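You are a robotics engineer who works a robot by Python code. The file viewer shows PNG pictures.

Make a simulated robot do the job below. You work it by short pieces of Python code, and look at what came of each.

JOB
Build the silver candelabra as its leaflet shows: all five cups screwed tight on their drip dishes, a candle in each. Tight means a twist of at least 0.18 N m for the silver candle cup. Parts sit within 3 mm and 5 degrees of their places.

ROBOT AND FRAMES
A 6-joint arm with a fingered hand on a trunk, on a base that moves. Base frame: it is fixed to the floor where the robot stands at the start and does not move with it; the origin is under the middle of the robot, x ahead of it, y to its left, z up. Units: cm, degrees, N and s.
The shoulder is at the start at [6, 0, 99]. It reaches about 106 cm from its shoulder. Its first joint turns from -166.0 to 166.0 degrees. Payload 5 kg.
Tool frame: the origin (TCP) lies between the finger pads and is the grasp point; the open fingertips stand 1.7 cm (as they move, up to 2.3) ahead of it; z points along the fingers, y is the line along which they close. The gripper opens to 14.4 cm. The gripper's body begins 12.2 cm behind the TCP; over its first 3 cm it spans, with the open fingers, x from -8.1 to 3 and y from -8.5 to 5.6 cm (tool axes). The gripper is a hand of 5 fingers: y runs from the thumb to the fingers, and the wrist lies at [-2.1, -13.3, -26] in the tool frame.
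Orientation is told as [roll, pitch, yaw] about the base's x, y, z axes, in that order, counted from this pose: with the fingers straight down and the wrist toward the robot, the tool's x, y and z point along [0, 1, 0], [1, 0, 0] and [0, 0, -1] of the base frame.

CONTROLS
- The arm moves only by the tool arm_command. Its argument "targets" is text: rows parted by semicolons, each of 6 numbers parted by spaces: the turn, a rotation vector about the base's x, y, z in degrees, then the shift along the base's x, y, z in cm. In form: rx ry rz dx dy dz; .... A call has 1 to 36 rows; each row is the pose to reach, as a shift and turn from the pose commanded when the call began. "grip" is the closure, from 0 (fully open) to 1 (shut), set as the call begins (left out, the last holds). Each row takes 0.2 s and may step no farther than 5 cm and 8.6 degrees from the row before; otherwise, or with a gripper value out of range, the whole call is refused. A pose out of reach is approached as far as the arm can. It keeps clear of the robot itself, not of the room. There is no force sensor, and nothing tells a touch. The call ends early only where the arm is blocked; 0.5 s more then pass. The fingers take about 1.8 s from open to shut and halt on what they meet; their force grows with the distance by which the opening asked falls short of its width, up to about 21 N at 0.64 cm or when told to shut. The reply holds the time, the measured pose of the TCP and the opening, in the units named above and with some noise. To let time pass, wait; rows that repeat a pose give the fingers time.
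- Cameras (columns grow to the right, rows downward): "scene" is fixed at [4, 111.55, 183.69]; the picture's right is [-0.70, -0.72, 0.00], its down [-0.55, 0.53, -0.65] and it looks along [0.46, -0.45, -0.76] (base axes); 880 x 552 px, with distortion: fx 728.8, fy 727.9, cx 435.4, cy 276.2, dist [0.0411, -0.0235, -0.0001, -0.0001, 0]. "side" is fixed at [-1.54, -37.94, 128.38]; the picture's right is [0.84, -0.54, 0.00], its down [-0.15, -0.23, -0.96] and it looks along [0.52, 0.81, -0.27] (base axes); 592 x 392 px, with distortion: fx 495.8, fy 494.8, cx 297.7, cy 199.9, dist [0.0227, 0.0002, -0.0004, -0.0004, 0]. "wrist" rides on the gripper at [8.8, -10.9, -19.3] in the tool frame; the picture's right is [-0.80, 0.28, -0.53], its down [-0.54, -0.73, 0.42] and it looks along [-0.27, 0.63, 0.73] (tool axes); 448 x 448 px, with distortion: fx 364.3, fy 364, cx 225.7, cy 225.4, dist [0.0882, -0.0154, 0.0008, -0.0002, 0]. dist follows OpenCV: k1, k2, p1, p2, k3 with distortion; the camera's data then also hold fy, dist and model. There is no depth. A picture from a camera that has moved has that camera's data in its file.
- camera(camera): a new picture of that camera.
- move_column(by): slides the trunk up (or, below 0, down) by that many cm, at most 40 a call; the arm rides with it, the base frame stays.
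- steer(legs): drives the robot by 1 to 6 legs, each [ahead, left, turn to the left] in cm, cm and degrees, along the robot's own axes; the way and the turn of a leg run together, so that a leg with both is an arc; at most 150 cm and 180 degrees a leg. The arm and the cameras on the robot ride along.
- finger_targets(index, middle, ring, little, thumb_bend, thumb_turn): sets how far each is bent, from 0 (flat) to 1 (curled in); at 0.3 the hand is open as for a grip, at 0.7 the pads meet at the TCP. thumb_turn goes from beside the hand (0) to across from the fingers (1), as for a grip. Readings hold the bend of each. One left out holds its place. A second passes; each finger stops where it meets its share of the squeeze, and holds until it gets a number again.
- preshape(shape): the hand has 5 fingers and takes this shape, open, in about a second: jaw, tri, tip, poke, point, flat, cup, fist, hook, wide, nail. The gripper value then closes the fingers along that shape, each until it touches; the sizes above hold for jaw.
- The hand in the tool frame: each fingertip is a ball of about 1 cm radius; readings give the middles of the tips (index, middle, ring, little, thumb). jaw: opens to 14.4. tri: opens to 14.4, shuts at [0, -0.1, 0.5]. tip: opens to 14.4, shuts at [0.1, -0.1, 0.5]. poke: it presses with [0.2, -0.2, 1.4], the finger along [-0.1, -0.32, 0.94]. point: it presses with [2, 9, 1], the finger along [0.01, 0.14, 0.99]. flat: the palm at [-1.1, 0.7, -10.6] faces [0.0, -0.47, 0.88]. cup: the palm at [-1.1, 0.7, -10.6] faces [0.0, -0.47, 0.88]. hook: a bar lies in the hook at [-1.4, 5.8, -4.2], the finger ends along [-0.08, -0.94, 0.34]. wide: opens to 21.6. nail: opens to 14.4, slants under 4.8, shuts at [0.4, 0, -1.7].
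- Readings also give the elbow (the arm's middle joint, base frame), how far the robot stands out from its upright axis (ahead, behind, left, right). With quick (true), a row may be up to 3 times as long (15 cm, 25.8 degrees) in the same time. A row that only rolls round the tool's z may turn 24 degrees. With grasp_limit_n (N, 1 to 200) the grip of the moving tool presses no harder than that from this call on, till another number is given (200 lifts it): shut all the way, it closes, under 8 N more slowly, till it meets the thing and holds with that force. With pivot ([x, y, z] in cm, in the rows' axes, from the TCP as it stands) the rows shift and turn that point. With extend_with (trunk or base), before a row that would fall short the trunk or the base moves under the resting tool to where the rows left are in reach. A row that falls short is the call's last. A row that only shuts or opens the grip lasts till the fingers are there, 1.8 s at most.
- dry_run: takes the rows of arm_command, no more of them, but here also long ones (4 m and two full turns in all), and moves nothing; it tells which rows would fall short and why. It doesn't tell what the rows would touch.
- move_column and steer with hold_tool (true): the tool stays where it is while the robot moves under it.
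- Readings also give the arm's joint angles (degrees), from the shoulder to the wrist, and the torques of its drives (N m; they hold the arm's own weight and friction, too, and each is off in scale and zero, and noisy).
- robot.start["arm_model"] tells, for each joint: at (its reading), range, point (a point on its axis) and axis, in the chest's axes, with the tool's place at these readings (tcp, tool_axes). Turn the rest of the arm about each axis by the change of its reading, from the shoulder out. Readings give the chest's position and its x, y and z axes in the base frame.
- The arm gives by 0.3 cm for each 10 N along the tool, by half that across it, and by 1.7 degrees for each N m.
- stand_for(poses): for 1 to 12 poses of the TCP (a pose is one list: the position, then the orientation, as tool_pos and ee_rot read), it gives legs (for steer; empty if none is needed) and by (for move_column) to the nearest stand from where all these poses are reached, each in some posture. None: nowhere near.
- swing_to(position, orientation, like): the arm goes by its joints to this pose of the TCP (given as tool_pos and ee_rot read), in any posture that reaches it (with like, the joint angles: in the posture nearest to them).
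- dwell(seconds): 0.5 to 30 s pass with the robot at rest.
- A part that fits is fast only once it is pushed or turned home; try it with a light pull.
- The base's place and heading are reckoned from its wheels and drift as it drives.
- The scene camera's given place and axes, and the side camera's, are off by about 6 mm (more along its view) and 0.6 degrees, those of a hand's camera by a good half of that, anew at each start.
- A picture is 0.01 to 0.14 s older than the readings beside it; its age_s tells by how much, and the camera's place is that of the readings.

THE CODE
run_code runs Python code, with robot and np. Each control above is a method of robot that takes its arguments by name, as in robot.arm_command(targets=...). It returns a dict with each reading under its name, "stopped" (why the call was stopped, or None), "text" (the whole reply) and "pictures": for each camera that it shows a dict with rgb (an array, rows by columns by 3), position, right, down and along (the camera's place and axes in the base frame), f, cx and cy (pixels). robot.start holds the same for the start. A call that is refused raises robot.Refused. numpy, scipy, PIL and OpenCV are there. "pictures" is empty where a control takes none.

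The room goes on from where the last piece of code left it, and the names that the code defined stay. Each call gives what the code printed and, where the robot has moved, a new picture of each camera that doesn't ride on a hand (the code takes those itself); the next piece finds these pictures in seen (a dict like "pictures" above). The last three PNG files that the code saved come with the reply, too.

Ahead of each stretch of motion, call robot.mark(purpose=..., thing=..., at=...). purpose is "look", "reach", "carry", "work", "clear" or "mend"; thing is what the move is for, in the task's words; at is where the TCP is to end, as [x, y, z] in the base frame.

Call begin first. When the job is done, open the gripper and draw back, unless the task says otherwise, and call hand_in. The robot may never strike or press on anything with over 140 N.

Request:
begin()

```text
The code runs in /workdir/runs/start0.
time: 0.0
tool_pos: [4.84, 52.29, 97.47]
ee_rot: [0.1, 0.0, 0.0]
opening: 14.39
shape: jaw
bend: [0.3, 0.3, 0.3, 0.3, 0.3, 0.97]
fingertips: [[0.9, 8.11, 0.49], [-1.66, 8.2, 0.58], [-3.95, 8.31, 0.07], [-6.06, 8.02, -2.59], [-0.05, -8.27, 0.31]]
joint angles: [-106.1, 13.1, 0.0, 95.0, -67.3, 102.3, 81.7]
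joint torques: [0.49, -22.2, -0.07, -17.09, -2.25, 0.04, 0.29]
elbow: [2.87, 11.35, 132.57]
trunk travel left (down, up): [-39.9, 19.1]
robot x, y, heading: [0.0, -0.02, -0.0]
stands out: [31.9, 31.9, 62.8, 31.9]
chest position: [0.0, 0.23, 99.02]
chest axes: [[1.0, 0.0, 0.0007], [0.0, 1.0, -0.0018], [-0.0007, 0.0018, 1.0]]
at 0 s; pictures: scene, side
```

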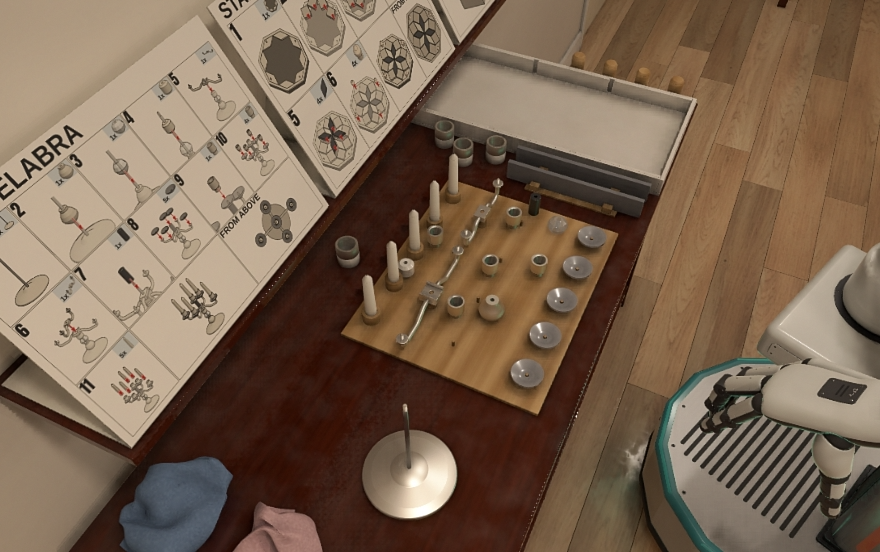

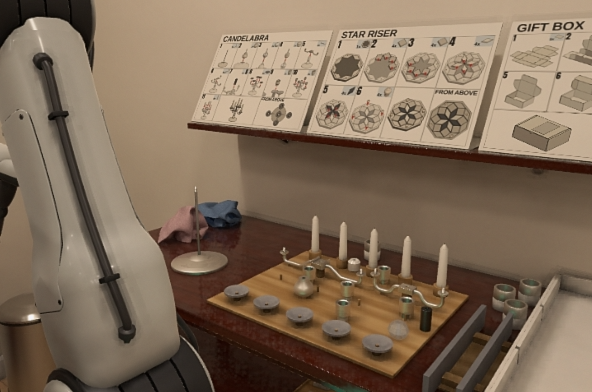

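```python
import cv2, json, os
from PIL import Image
print(os.getcwd())
s=robot.start
for k,v in s.items():
    if k not in('pictures','text'): print(k, v)
for k,p in s['pictures'].items():
    print(k,{a:b for a,b in p.items() if a!='rgb'})
def save(img,name,box=None,sc=1):
    if box is not None:
        x0,y0,x1,y1=box; img=img[y0:y1,x0:x1]
    if sc!=1: img=cv2.resize(img,None,fx=sc,fy=sc,interpolation=cv2.INTER_CUBIC)
    Image.fromarray(img).save(name)
S0=s['pictures']['scene']; D0=s['pictures']['side']
save(S0['rgb'],'a.png',(0,0,340,460),3)
save(S0['rgb'],'b.png',(330,130,640,530),3)
w=robot.camera(camera='wrist')
print(w['text'])
save(w['pictures']['wrist']['rgb'],'c.png',None,2)
```

```text
/workdir/runs/start0
stopped None
time 0.0
tool_pos [4.84, 52.29, 97.47]
ee_rot [0.1, 0.0, 0.0]
opening 14.39
shape jaw
bend [0.3, 0.3, 0.3, 0.3, 0.3, 0.97]
fingertips [[0.9, 8.11, 0.49], [-1.66, 8.2, 0.58], [-3.95, 8.31, 0.07], [-6.06, 8.02, -2.59], [-0.05, -8.27, 0.31]]
joint angles [-106.1, 13.1, 0.0, 95.0, -67.3, 102.3, 81.7]
joint torques [0.49, -22.2, -0.07, -17.09, -2.25, 0.04, 0.29]
elbow [2.87, 11.35, 132.57]
trunk travel left (down, up) [-39.9, 19.1]
robot x, y, heading [0.0, -0.02, -0.0]
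stands out [31.9, 31.9, 62.8, 31.9]
chest position [0.0, 0.23, 99.02]
chest axes [[1.0, 0.0, 0.0007], [0.0, 1.0, -0.0018], [-0.0007, 0.0018, 1.0]]
arm_model {'at': [-106.08, 13.05, 0.0, 94.99, -67.31, 102.35, 81.66], 'range': [[-164.0, 164.0], [-84.0, 118.0], [0.0, 0.0], [2.0, 147.0], [-164.0, 164.0], [-164.0, 164.0], [-172.0, 172.0]], 'point': [[6.05, -0.15, -17.14], [6.06, -0.18, 0.02], [5.41, 2.11, 10.36], [2.82, 11.1, 33.62], [-0.98, 24.26, 33.3], [-8.33, 49.77, 24.71], [-4.13, 49.78, 19.11]], 'axis': [[-0.0007, 0.0018, -1.0], [-0.9609, -0.277, 0.0001], [0.0, 0.0, 0.0], [-0.9609, -0.277, 0.0001], [-0.2636, 0.9142, -0.3079], [-0.3847, 0.1283, -0.9141], [0.6005, 0.002, -0.7996]], 'slides': [False, False, False, False, False, False, False], 'tcp': [4.96, 51.96, -1.33], 'tool_axes': [[0.0003, 1.0, 0.0028], [1.0, -0.0003, -0.0016], [-0.0016, 0.0028, -1.0]]}
scene {'position': array([  4.  , 111.55, 183.69]), 'right': array([-0.6979, -0.7162,  0.    ]), 'down': array([-0.5462,  0.5322, -0.6468]), 'along': array([ 0.4632, -0.4514, -0.7627]), 'f': 728.8, 'cx': 435.4, 'cy': 276.2, 'fy': 727.9, 'dist': array([ 0.0411, -0.0235, -0.0001, -0.0001,  0.    ]), 'model': 'radial', 'age_s': 0.042}
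wrist {'position': array([ -6.16,  61.07, 116.63]), 'right': array([ 0.283 , -0.7953,  0.5361]), 'down': array([-0.726 , -0.5428, -0.4221]), 'along': array([ 0.6268, -0.2697, -0.731 ]), 'f': 364.3, 'cx': 225.7, 'cy': 225.4, 'fy': 364.0, 'dist': array([ 0.0882, -0.0154,  0.0008, -0.0002,  0.    ]), 'model': 'radial', 'age_s': 0.044}
side {'position': array([ -1.54, -37.94, 128.38]), 'right': array([ 0.8403, -0.5421,  0.    ]), 'down': array([-0.1454, -0.2254, -0.9634]), 'along': array([ 0.5223,  0.8095, -0.2682]), 'f': 495.8, 'cx': 297.7, 'cy': 199.9, 'fy': 494.8, 'dist': array([ 0.0227,  0.0002, -0.0004, -0.0004,  0.    ]), 'model': 'radial', 'age_s': 0.039}
taken
at 0 s; pictures: a.png, b.png, c.png
```

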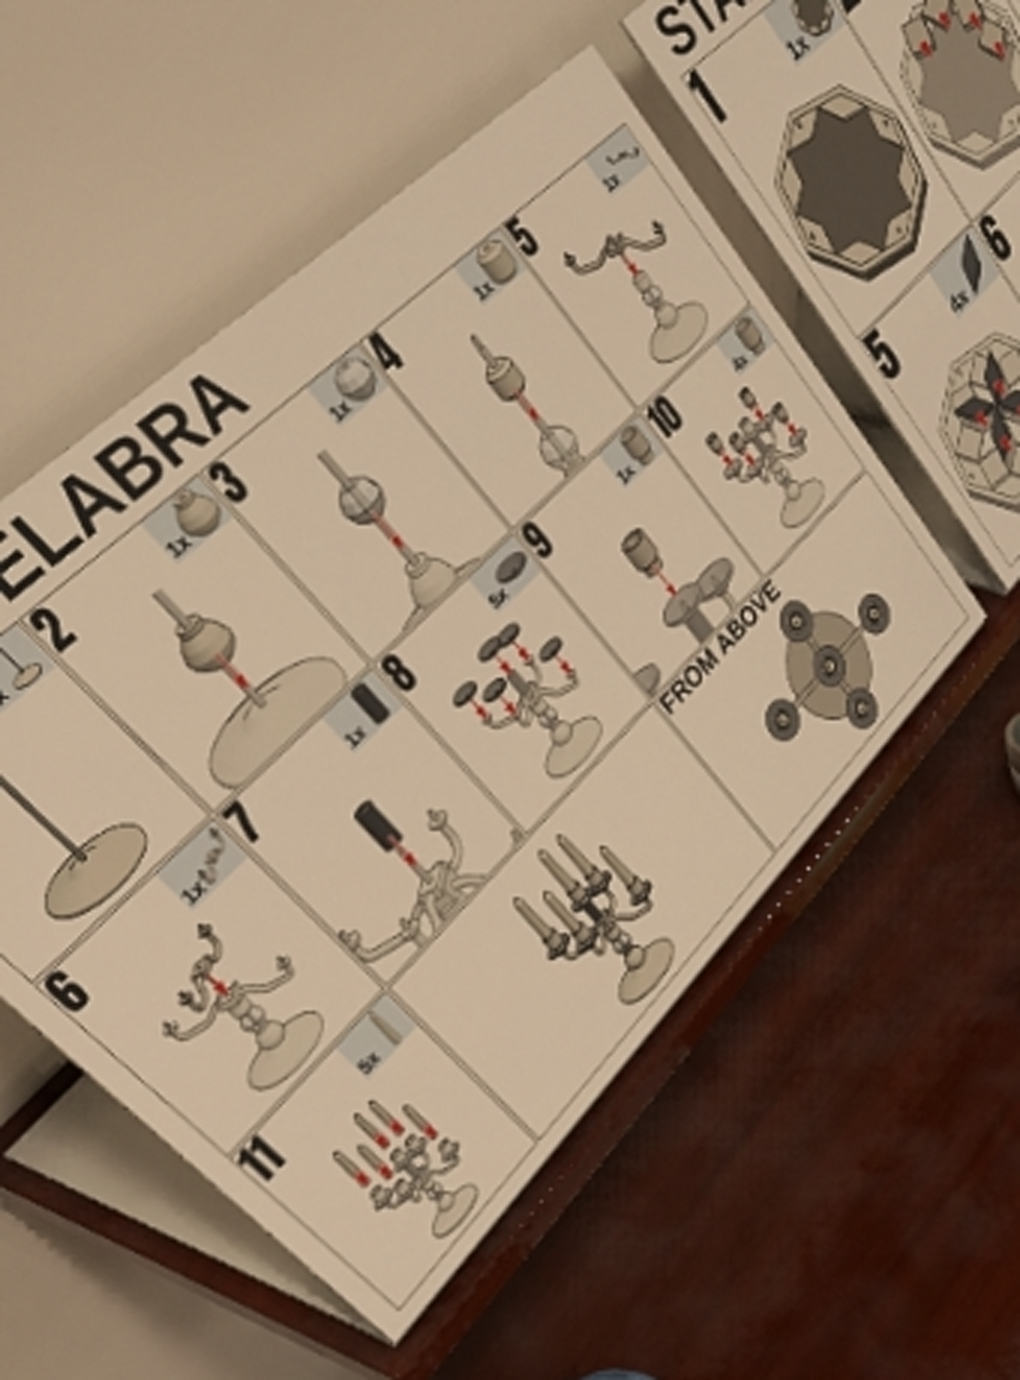

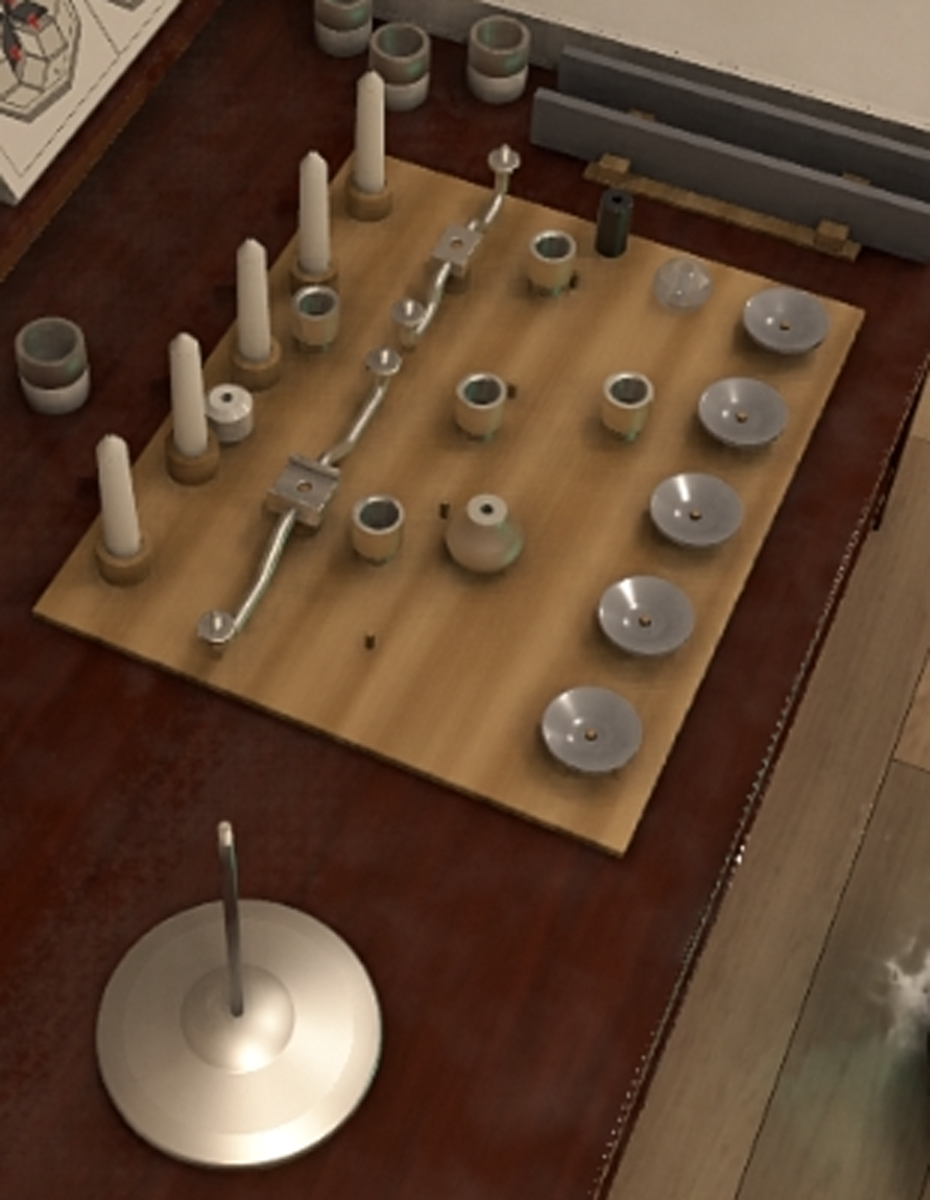

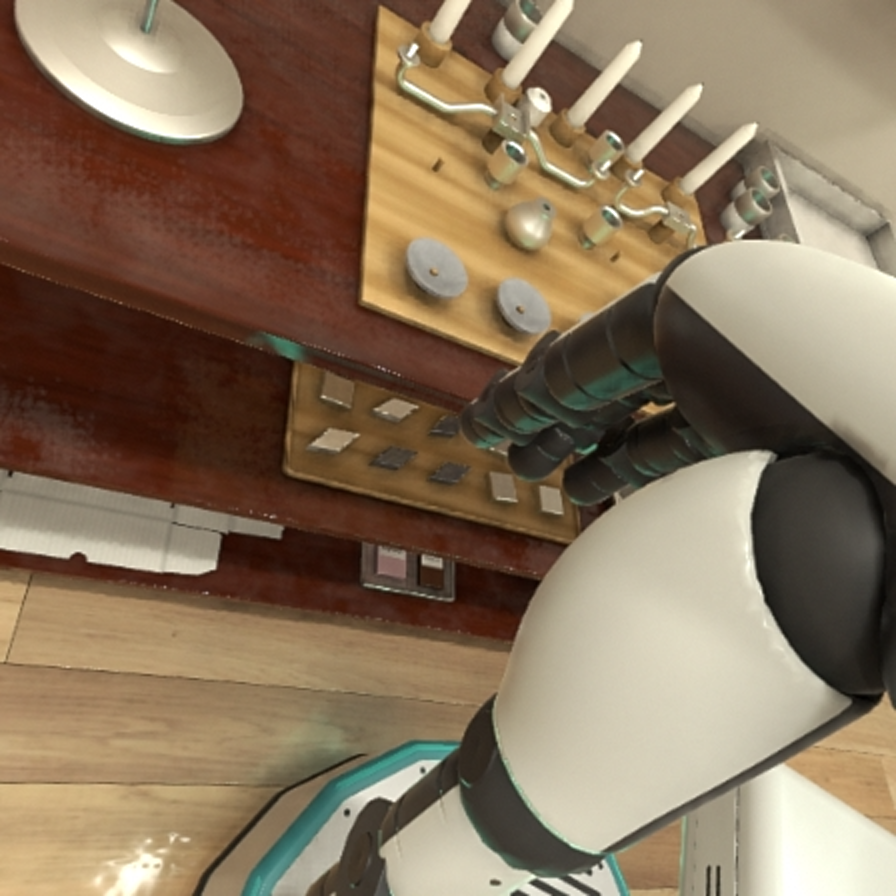

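```python
def avg(cam,n=8):
    ims=[];p=None;ps=[]
    for i in range(n):
        p=robot.camera(camera=cam)['pictures'][cam]; ims.append(p['rgb'].astype(np.float32)); ps.append(p)
    q=dict(p); q['rgbf']=np.mean(ims,0); q['rgb']=np.clip(q['rgbf']+.5,0,255).astype(np.uint8)
    for k in('position','right','down','along'): q[k]=np.mean([x[k] for x in ps],0)
    q['sd']=np.std(ims,0).mean()
    return q
S0=avg('scene',12); D0=avg('side',12); W0=avg('wrist',12)
print(S0['sd'],D0['sd'],W0['sd'])
def K(p): return np.array([[p['f'],0,p['cx']],[0,p['fy'],p['cy']],[0,0,1.]])
def Rm(p): return np.array([p['right'],p['down'],p['along']])
def ray(p,uv):
    x=cv2.undistortPoints(np.array(uv,float).reshape(-1,1,2),K(p),np.array(p['dist'],float)).reshape(2)
    d=Rm(p).T@np.array([x[0],x[1],1]); return d/np.linalg.norm(d)
def proj(p,X):
    X=np.atleast_2d(np.array(X,float)); c=(X-p['position'])@Rm(p).T
    uv,_=cv2.projectPoints(c,np.zeros(3),np.zeros(3),K(p),np.array(p['dist'],float)); return uv.reshape(-1,2).squeeze()
def onz(p,uv,z):
    d=ray(p,uv); o=p['position']; return o+d*(z-o[2])/d[2]
def tri(*obs):
    A=np.zeros((3,3));b=np.zeros(3)
    for p,uv in obs:
        d=ray(p,uv);M=np.eye(3)-np.outer(d,d);A+=M;b+=M@p['position']
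    X=np.linalg.solve(A,b)
    return X,[np.round(proj(p,X)-np.array(uv),1) for p,uv in obs]
# leaflet
src=np.float32([[198,15],[328,206],[131,447],[-72,215]])
# use inner corner
print(robot.camera(camera='scene')['time'] if 'time' in robot.camera(camera='scene') else '')
dst=np.float32([[1600,0],[1600,1100],[0,1100],[0,0]])
H=cv2.getPerspectiveTransform(src,dst)
im=cv2.warpPerspective(S0['rgb'],H,(1600,1100),flags=cv2.INTER_LANCZOS4)
Image.fromarray(im).save('a.png')
save(D0['rgb'],'b.png',(160,170,480,380),5)
save(D0['rgb'],'c.png',(185,25,335,140),8)
```

```text
0.7162062 0.7165405 5.6436343
at 0 s; pictures: a.png, b.png, c.png
```

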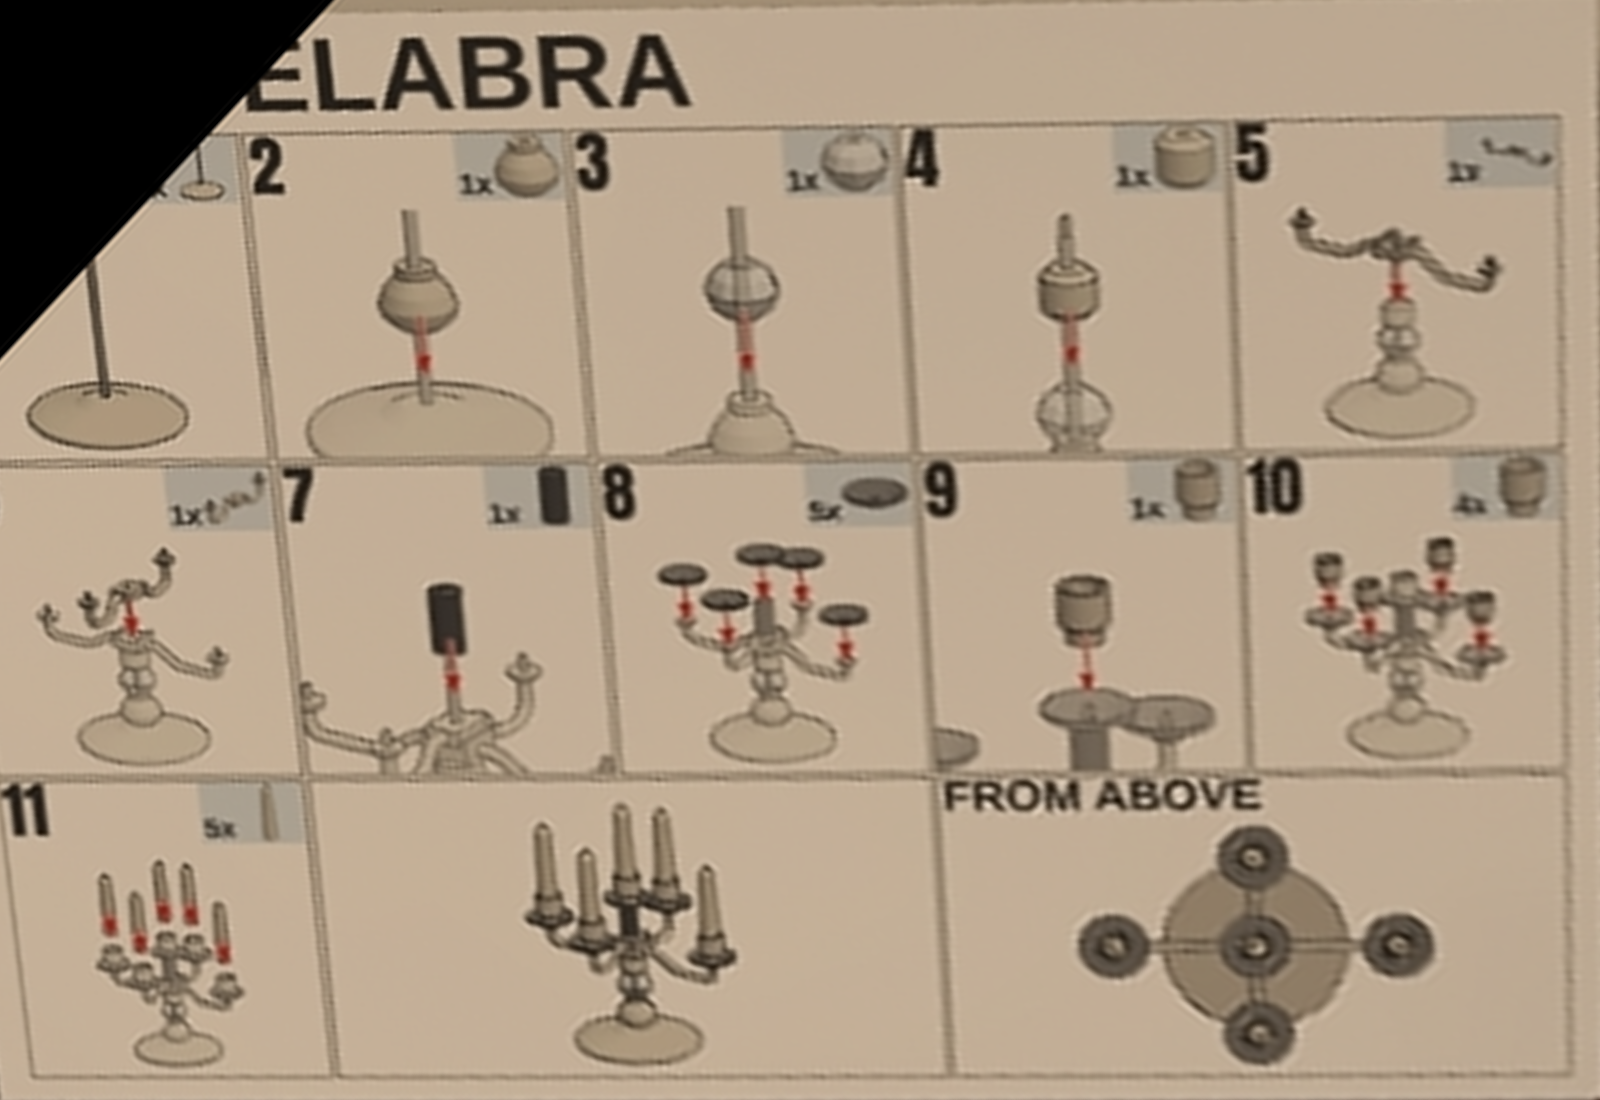

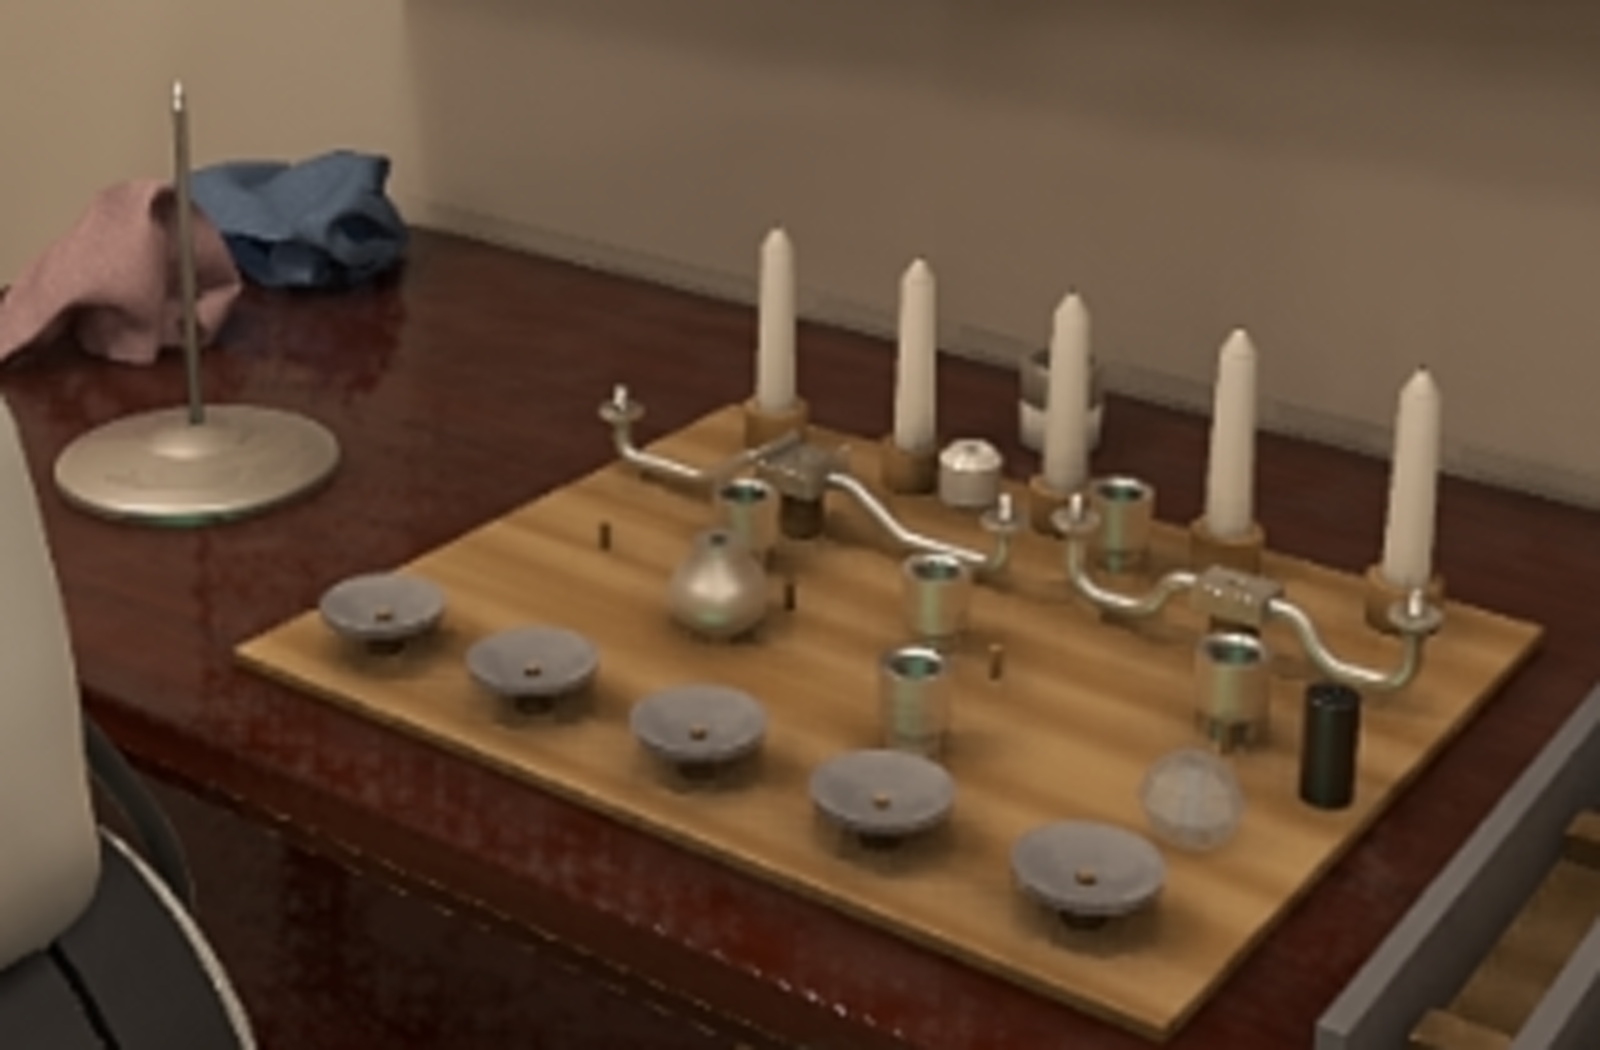

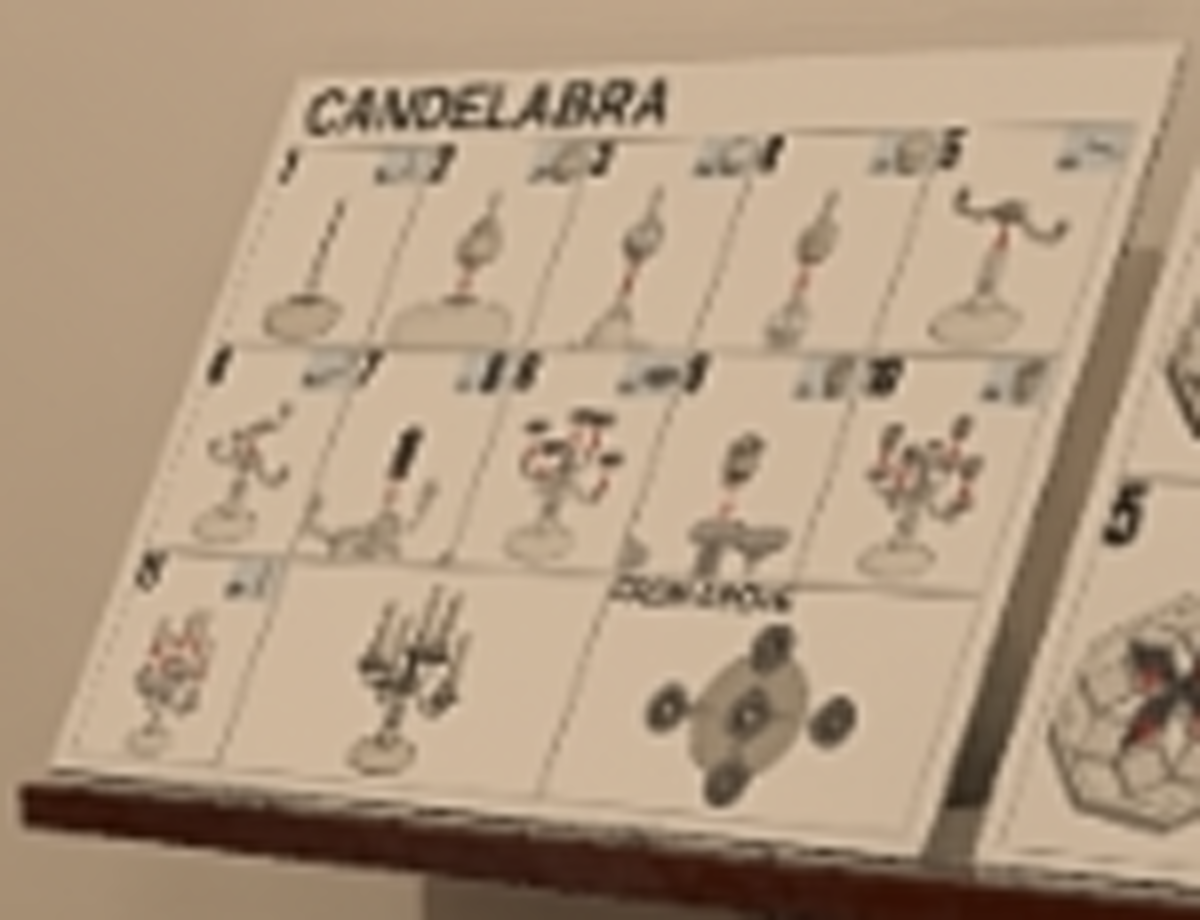

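```python
np.set_printoptions(precision=2,suppress=True,linewidth=160)
def px(box,sc): return lambda X,Y:(box[0]+(X+.5)/sc-.5, box[1]+(Y+.5)/sc-.5)
a=px((330,130),3); b=px((160,170),5); c=px((0,0),2)
P={'rodtop':((225,824),(177,82),None),'rodbot':((237,1010),(196,420),(147,28)),
'c1':((34,610),(735,405),(380,6)),'c2':((622,852),(237,652),(360,300)),'c3':((864,312),(1165,1030),None),'c4':((362,148),(1543,625),None),
'd1':((591,735),(383,614),(434,271)),'d2':((644,622),(532,670),(519,310)),'d3':((695,515),(698,732),None),'d4':((741,417),(881,800),None),'d5':((784,326),(1086,878),None),
'k1':((110,436),(778,228),None),'k2':((184,335),(919,258),None),'k3':((250,240),(1072,293),(639,43)),'k4':((313,152),(1240,328),(701,86)),'k5':((372,72),(1422,368),(756,124)),
'vase':((486,509),(717,538),(547,205)),'collar':((228,397),(970,447),(543,96)),'sleeve':((616,199),(1331,694),None),'ball':((682,285),(1192,800),None),
'cupA':((377,513),(745,490),(514,153)),'cupB':((481,390),(937,567),(610,215)),'cupC':((628,389),(915,660),None),'cupD':((552,247),(1232,648),None),'cupE':((315,301),(1121,489),(614,140)),
'La':((215,618),(620,388),(412,44)),'Lb':((383,352),(1004,494),None),'Lhub':((305,486),(800,461),None),'Sa':((409,304),(1076,494),None),'Sb':((505,147),(1416,590),None),'Shub':((456,243),(1240,581),None),
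'peg1':((369,636),(604,524),(438,159)),'peg2':((444,505),(790,585),None),'peg3':((511,386),(995,647),(616,253))}
for k,(p,q,r) in P.items():
    X,e=tri((S0,a(*p)),(D0,b(*q)))
    s=f'{k:8s} {X} {e}'
    if r is not None:
        X3,e3=tri((S0,a(*p)),(D0,b(*q)),(W0,c(*r))); s+=f'  | 3cam {X3} {e3}'
    print(s)
```

```text
rodtop   [42.95 79.41 97.84] [array([-0.3, -0.6]), array([-0.3,  0.2])]
rodbot   [42.92 79.42 79.38] [array([-0.3, -0.6]), array([-0.3,  0.2])]  | 3cam [42.84 79.64 79.19] [array([-1. ,  1.2]), array([-0.9,  0.6]), array([ 3.1, -0.6])]
c1       [70.96 70.   77.33] [array([-0.2, -0.6]), array([-0.3,  0.3])]  | 3cam [70.99 70.32 77.16] [array([-1.6,  0.9]), array([-0.9,  0.5]), array([2.4, 0.4])]
c2       [35.79 57.28 77.28] [array([-0.4, -0.6]), array([-0.5,  0.3])]  | 3cam [35.72 57.54 77.02] [array([-1.3,  1.4]), array([-1.2,  1. ]), array([ 3.1, -1. ])]
c3       [51.19 14.49 77.34] [array([-0.2, -0.4]), array([-0.5,  0.4])]
c4       [86.05 27.16 77.6 ] [array([-0.2, -0.7]), array([-0.5,  0.5])]
d1       [41.31 53.78 79.09] [array([-0.4, -0.6]), array([-0.5,  0.3])]  | 3cam [41.29 53.96 78.92] [array([-1.1,  0.6]), array([-0.9,  0.7]), array([ 1.9, -0.5])]
d2       [44.29 45.64 79.05] [array([-0.3, -0.6]), array([-0.5,  0.3])]  | 3cam [44.28 45.8  78.83] [array([-1. ,  0.7]), array([-0.9,  1. ]), array([ 2. , -0.7])]
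d3       [47.27 37.32 79.1 ] [array([-0.3, -0.5]), array([-0.4,  0.3])]
d4       [50.27 29.11 79.12] [array([-0.2, -0.4]), array([-0.4,  0.3])]
d5       [53.27 20.86 79.08] [array([-0.1, -0.3]), array([-0.3,  0.3])]
k1       [69.62 63.99 89.56] [array([-0.1, -0.4]), array([-0.2,  0.2])]
k2       [72.52 55.77 89.61] [array([-0.2, -0.6]), array([-0.3,  0.3])]
k3       [75.55 47.58 89.59] [array([-0.1, -0.2]), array([-0.1,  0.1])]  | 3cam [75.65 47.85 89.41] [array([-1.5,  0.9]), array([-0.6,  0.5]), array([2.1, 0.2])]
k4       [78.51 39.34 89.68] [array([-0.1, -0.3]), array([-0.2,  0.2])]  | 3cam [78.62 39.56 89.51] [array([-1.3,  0.6]), array([-0.6,  0.5]), array([1.8, 0.1])]
k5       [81.38 31.14 89.69] [array([-0.1, -0.4]), array([-0.3,  0.3])]  | 3cam [81.52 31.36 89.55] [array([-1.4,  0.3]), array([-0.7,  0.5]), array([1.5, 0.4])]
vase     [55.11 47.73 81.68] [array([-0.1, -0.2]), array([-0.2,  0.1])]  | 3cam [55.15 47.94 81.57] [array([-1.1,  0.6]), array([-0.5,  0.2]), array([1.5, 0.3])]
collar   [73.16 52.02 80.56] [array([-0.1, -0.3]), array([-0.2,  0.2])]  | 3cam [73.23 52.29 80.39] [array([-1.4,  0.8]), array([-0.7,  0.4]), array([1.8, 0.3])]
sleeve   [66.96 22.16 81.97] [array([0. , 0.1]), array([0., 0.])]
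ball     [60.31 22.75 79.1 ] [array([-0.1, -0.2]), array([-0.2,  0.2])]
cupA     [59.7  52.33 81.25] [array([-0.2, -0.4]), array([-0.3,  0.2])]  | 3cam [59.74 52.59 81.01] [array([-1.4,  1.1]), array([-0.7,  0.8]), array([ 2.4, -0.3])]
cupB     [62.06 40.68 81.26] [array([-0.1, -0.3]), array([-0.3,  0.2])]  | 3cam [62.16 40.96 81.1 ] [array([-1.6,  0.7]), array([-0.7,  0.3]), array([1.8, 0.6])]
cupC     [55.68 34.08 81.34] [array([-0.2, -0.5]), array([-0.4,  0.3])]
cupD     [67.43 28.01 81.26] [array([-0.1, -0.3]), array([-0.3,  0.2])]
cupE     [74.82 42.76 81.27] [array([-0.1, -0.2]), array([-0.1,  0.1])]  | 3cam [74.94 43.07 81.13] [array([-1.7,  0.8]), array([-0.7,  0.1]), array([1.8, 0.8])]
La       [60.32 64.87 82.2 ] [array([-0.3, -0.8]), array([-0.5,  0.4])]  | 3cam [60.34 65.22 82.03] [array([-1.9,  0.9]), array([-1.1,  0.6]), array([2.8, 0.4])]
Lb       [68.05 43.41 82.29] [array([-0.2, -0.7]), array([-0.5,  0.4])]
Lhub     [64.14 53.98 81.2 ] [array([-0., -0.]), array([-0.,  0.])]
Sa       [69.24 39.9  83.26] [array([-0.3, -0.9]), array([-0.6,  0.6])]
Sb       [74.7  24.86 83.33] [array([0. , 0.1]), array([ 0.1, -0.1])]
Shub     [72.14 32.31 81.32] [array([-0.1, -0.4]), array([-0.3,  0.3])]
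peg1     [55.03 57.66 78.61] [array([-0.3, -0.6]), array([-0.4,  0.3])]  | 3cam [55.05 58.   78.38] [array([-1.8,  1.2]), array([-1. ,  0.7]), array([2.8, 0. ])]
peg2     [58.79 47.33 78.53] [array([-0.3, -0.6]), array([-0.4,  0.4])]
peg3     [62.51 37.2  78.67] [array([-0.3, -0.8]), array([-0.6,  0.5])]  | 3cam [62.59 37.45 78.38] [array([-1.6,  0.7]), array([-1. ,  1.2]), array([ 2.3, -0.3])]
at 0 s; pictures: none, as the robot has not moved
```

```python
import time
from scipy.spatial.transform import Rotation as Ro
from scipy.optimize import least_squares
ps=[robot.camera(camera='wrist') for i in range(6)]
print(ps[0].keys())
print(np.array([p['pictures']['wrist']['position'] for p in ps]))
print(np.array([p['pictures']['wrist']['along'] for p in ps])*100)
print('shelf corner',tri((S0,(134,463)),(D0,(188,128))))
print('leaflet tr',tri((S0,(198,15)),(D0,(333,30))))
print('leaflet br',tri((S0,(328,206)),(D0,(300,132))))
print('leaflet bl',tri((S0,(131,447)),(D0,(191.5,121))))
for uv in[(520,551),(578,415),(622,300),(650,215)]:
    X=onz(S0,uv,76.8); print(X, X[0]*.941+X[1]*.339)
save(S0['rgb'],'a.png',(640,230,880,552),4)
save(S0['rgb'],'b.png',(340,160,560,370),6)
save(D0['rgb'],'c.png',(270,230,460,345),9)
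print([m for m in dir(robot) if not m.startswith('_')])
```

```text
dict_keys(['stopped', 'text', 'taken', 'pictures'])
[[ -6.16  61.07 116.63]
 [ -6.16  61.07 116.63]
 [ -6.16  61.07 116.63]
 [ -6.16  61.07 116.63]
 [ -6.16  61.07 116.63]
 [ -6.16  61.07 116.63]]
[[ 62.68 -26.97 -73.1 ]
 [ 62.68 -26.97 -73.1 ]
 [ 62.68 -26.97 -73.1 ]
 [ 62.68 -26.97 -73.1 ]
 [ 62.68 -26.97 -73.1 ]
 [ 62.68 -26.97 -73.1 ]]
shelf corner (array([ 53.4 , 109.75, 108.65]), [array([ 0., -0.]), array([ 0., -0.])])
leaflet tr (array([ 82.57,  75.09, 136.46]), [array([-0.1, -1.2]), array([-0.2,  0.5])])
leaflet br (array([ 68.68,  70.03, 110.72]), [array([-0.3, -1.2]), array([-0.5,  0.5])])
leaflet bl (array([ 54.21, 109.04, 110.7 ]), [array([-0.7, -1.7]), array([-0.5,  0.4])])
[22.88 76.01 76.8 ] 47.29710579717332
[30.93 52.42 76.8 ] 46.87867220531906
[40.43 27.41 76.8 ] 47.33981413439424
[49.89  5.02 76.8 ] 48.64842786475148
['Refused', 'start']
at 0 s; pictures: a.png, b.png, c.png
```

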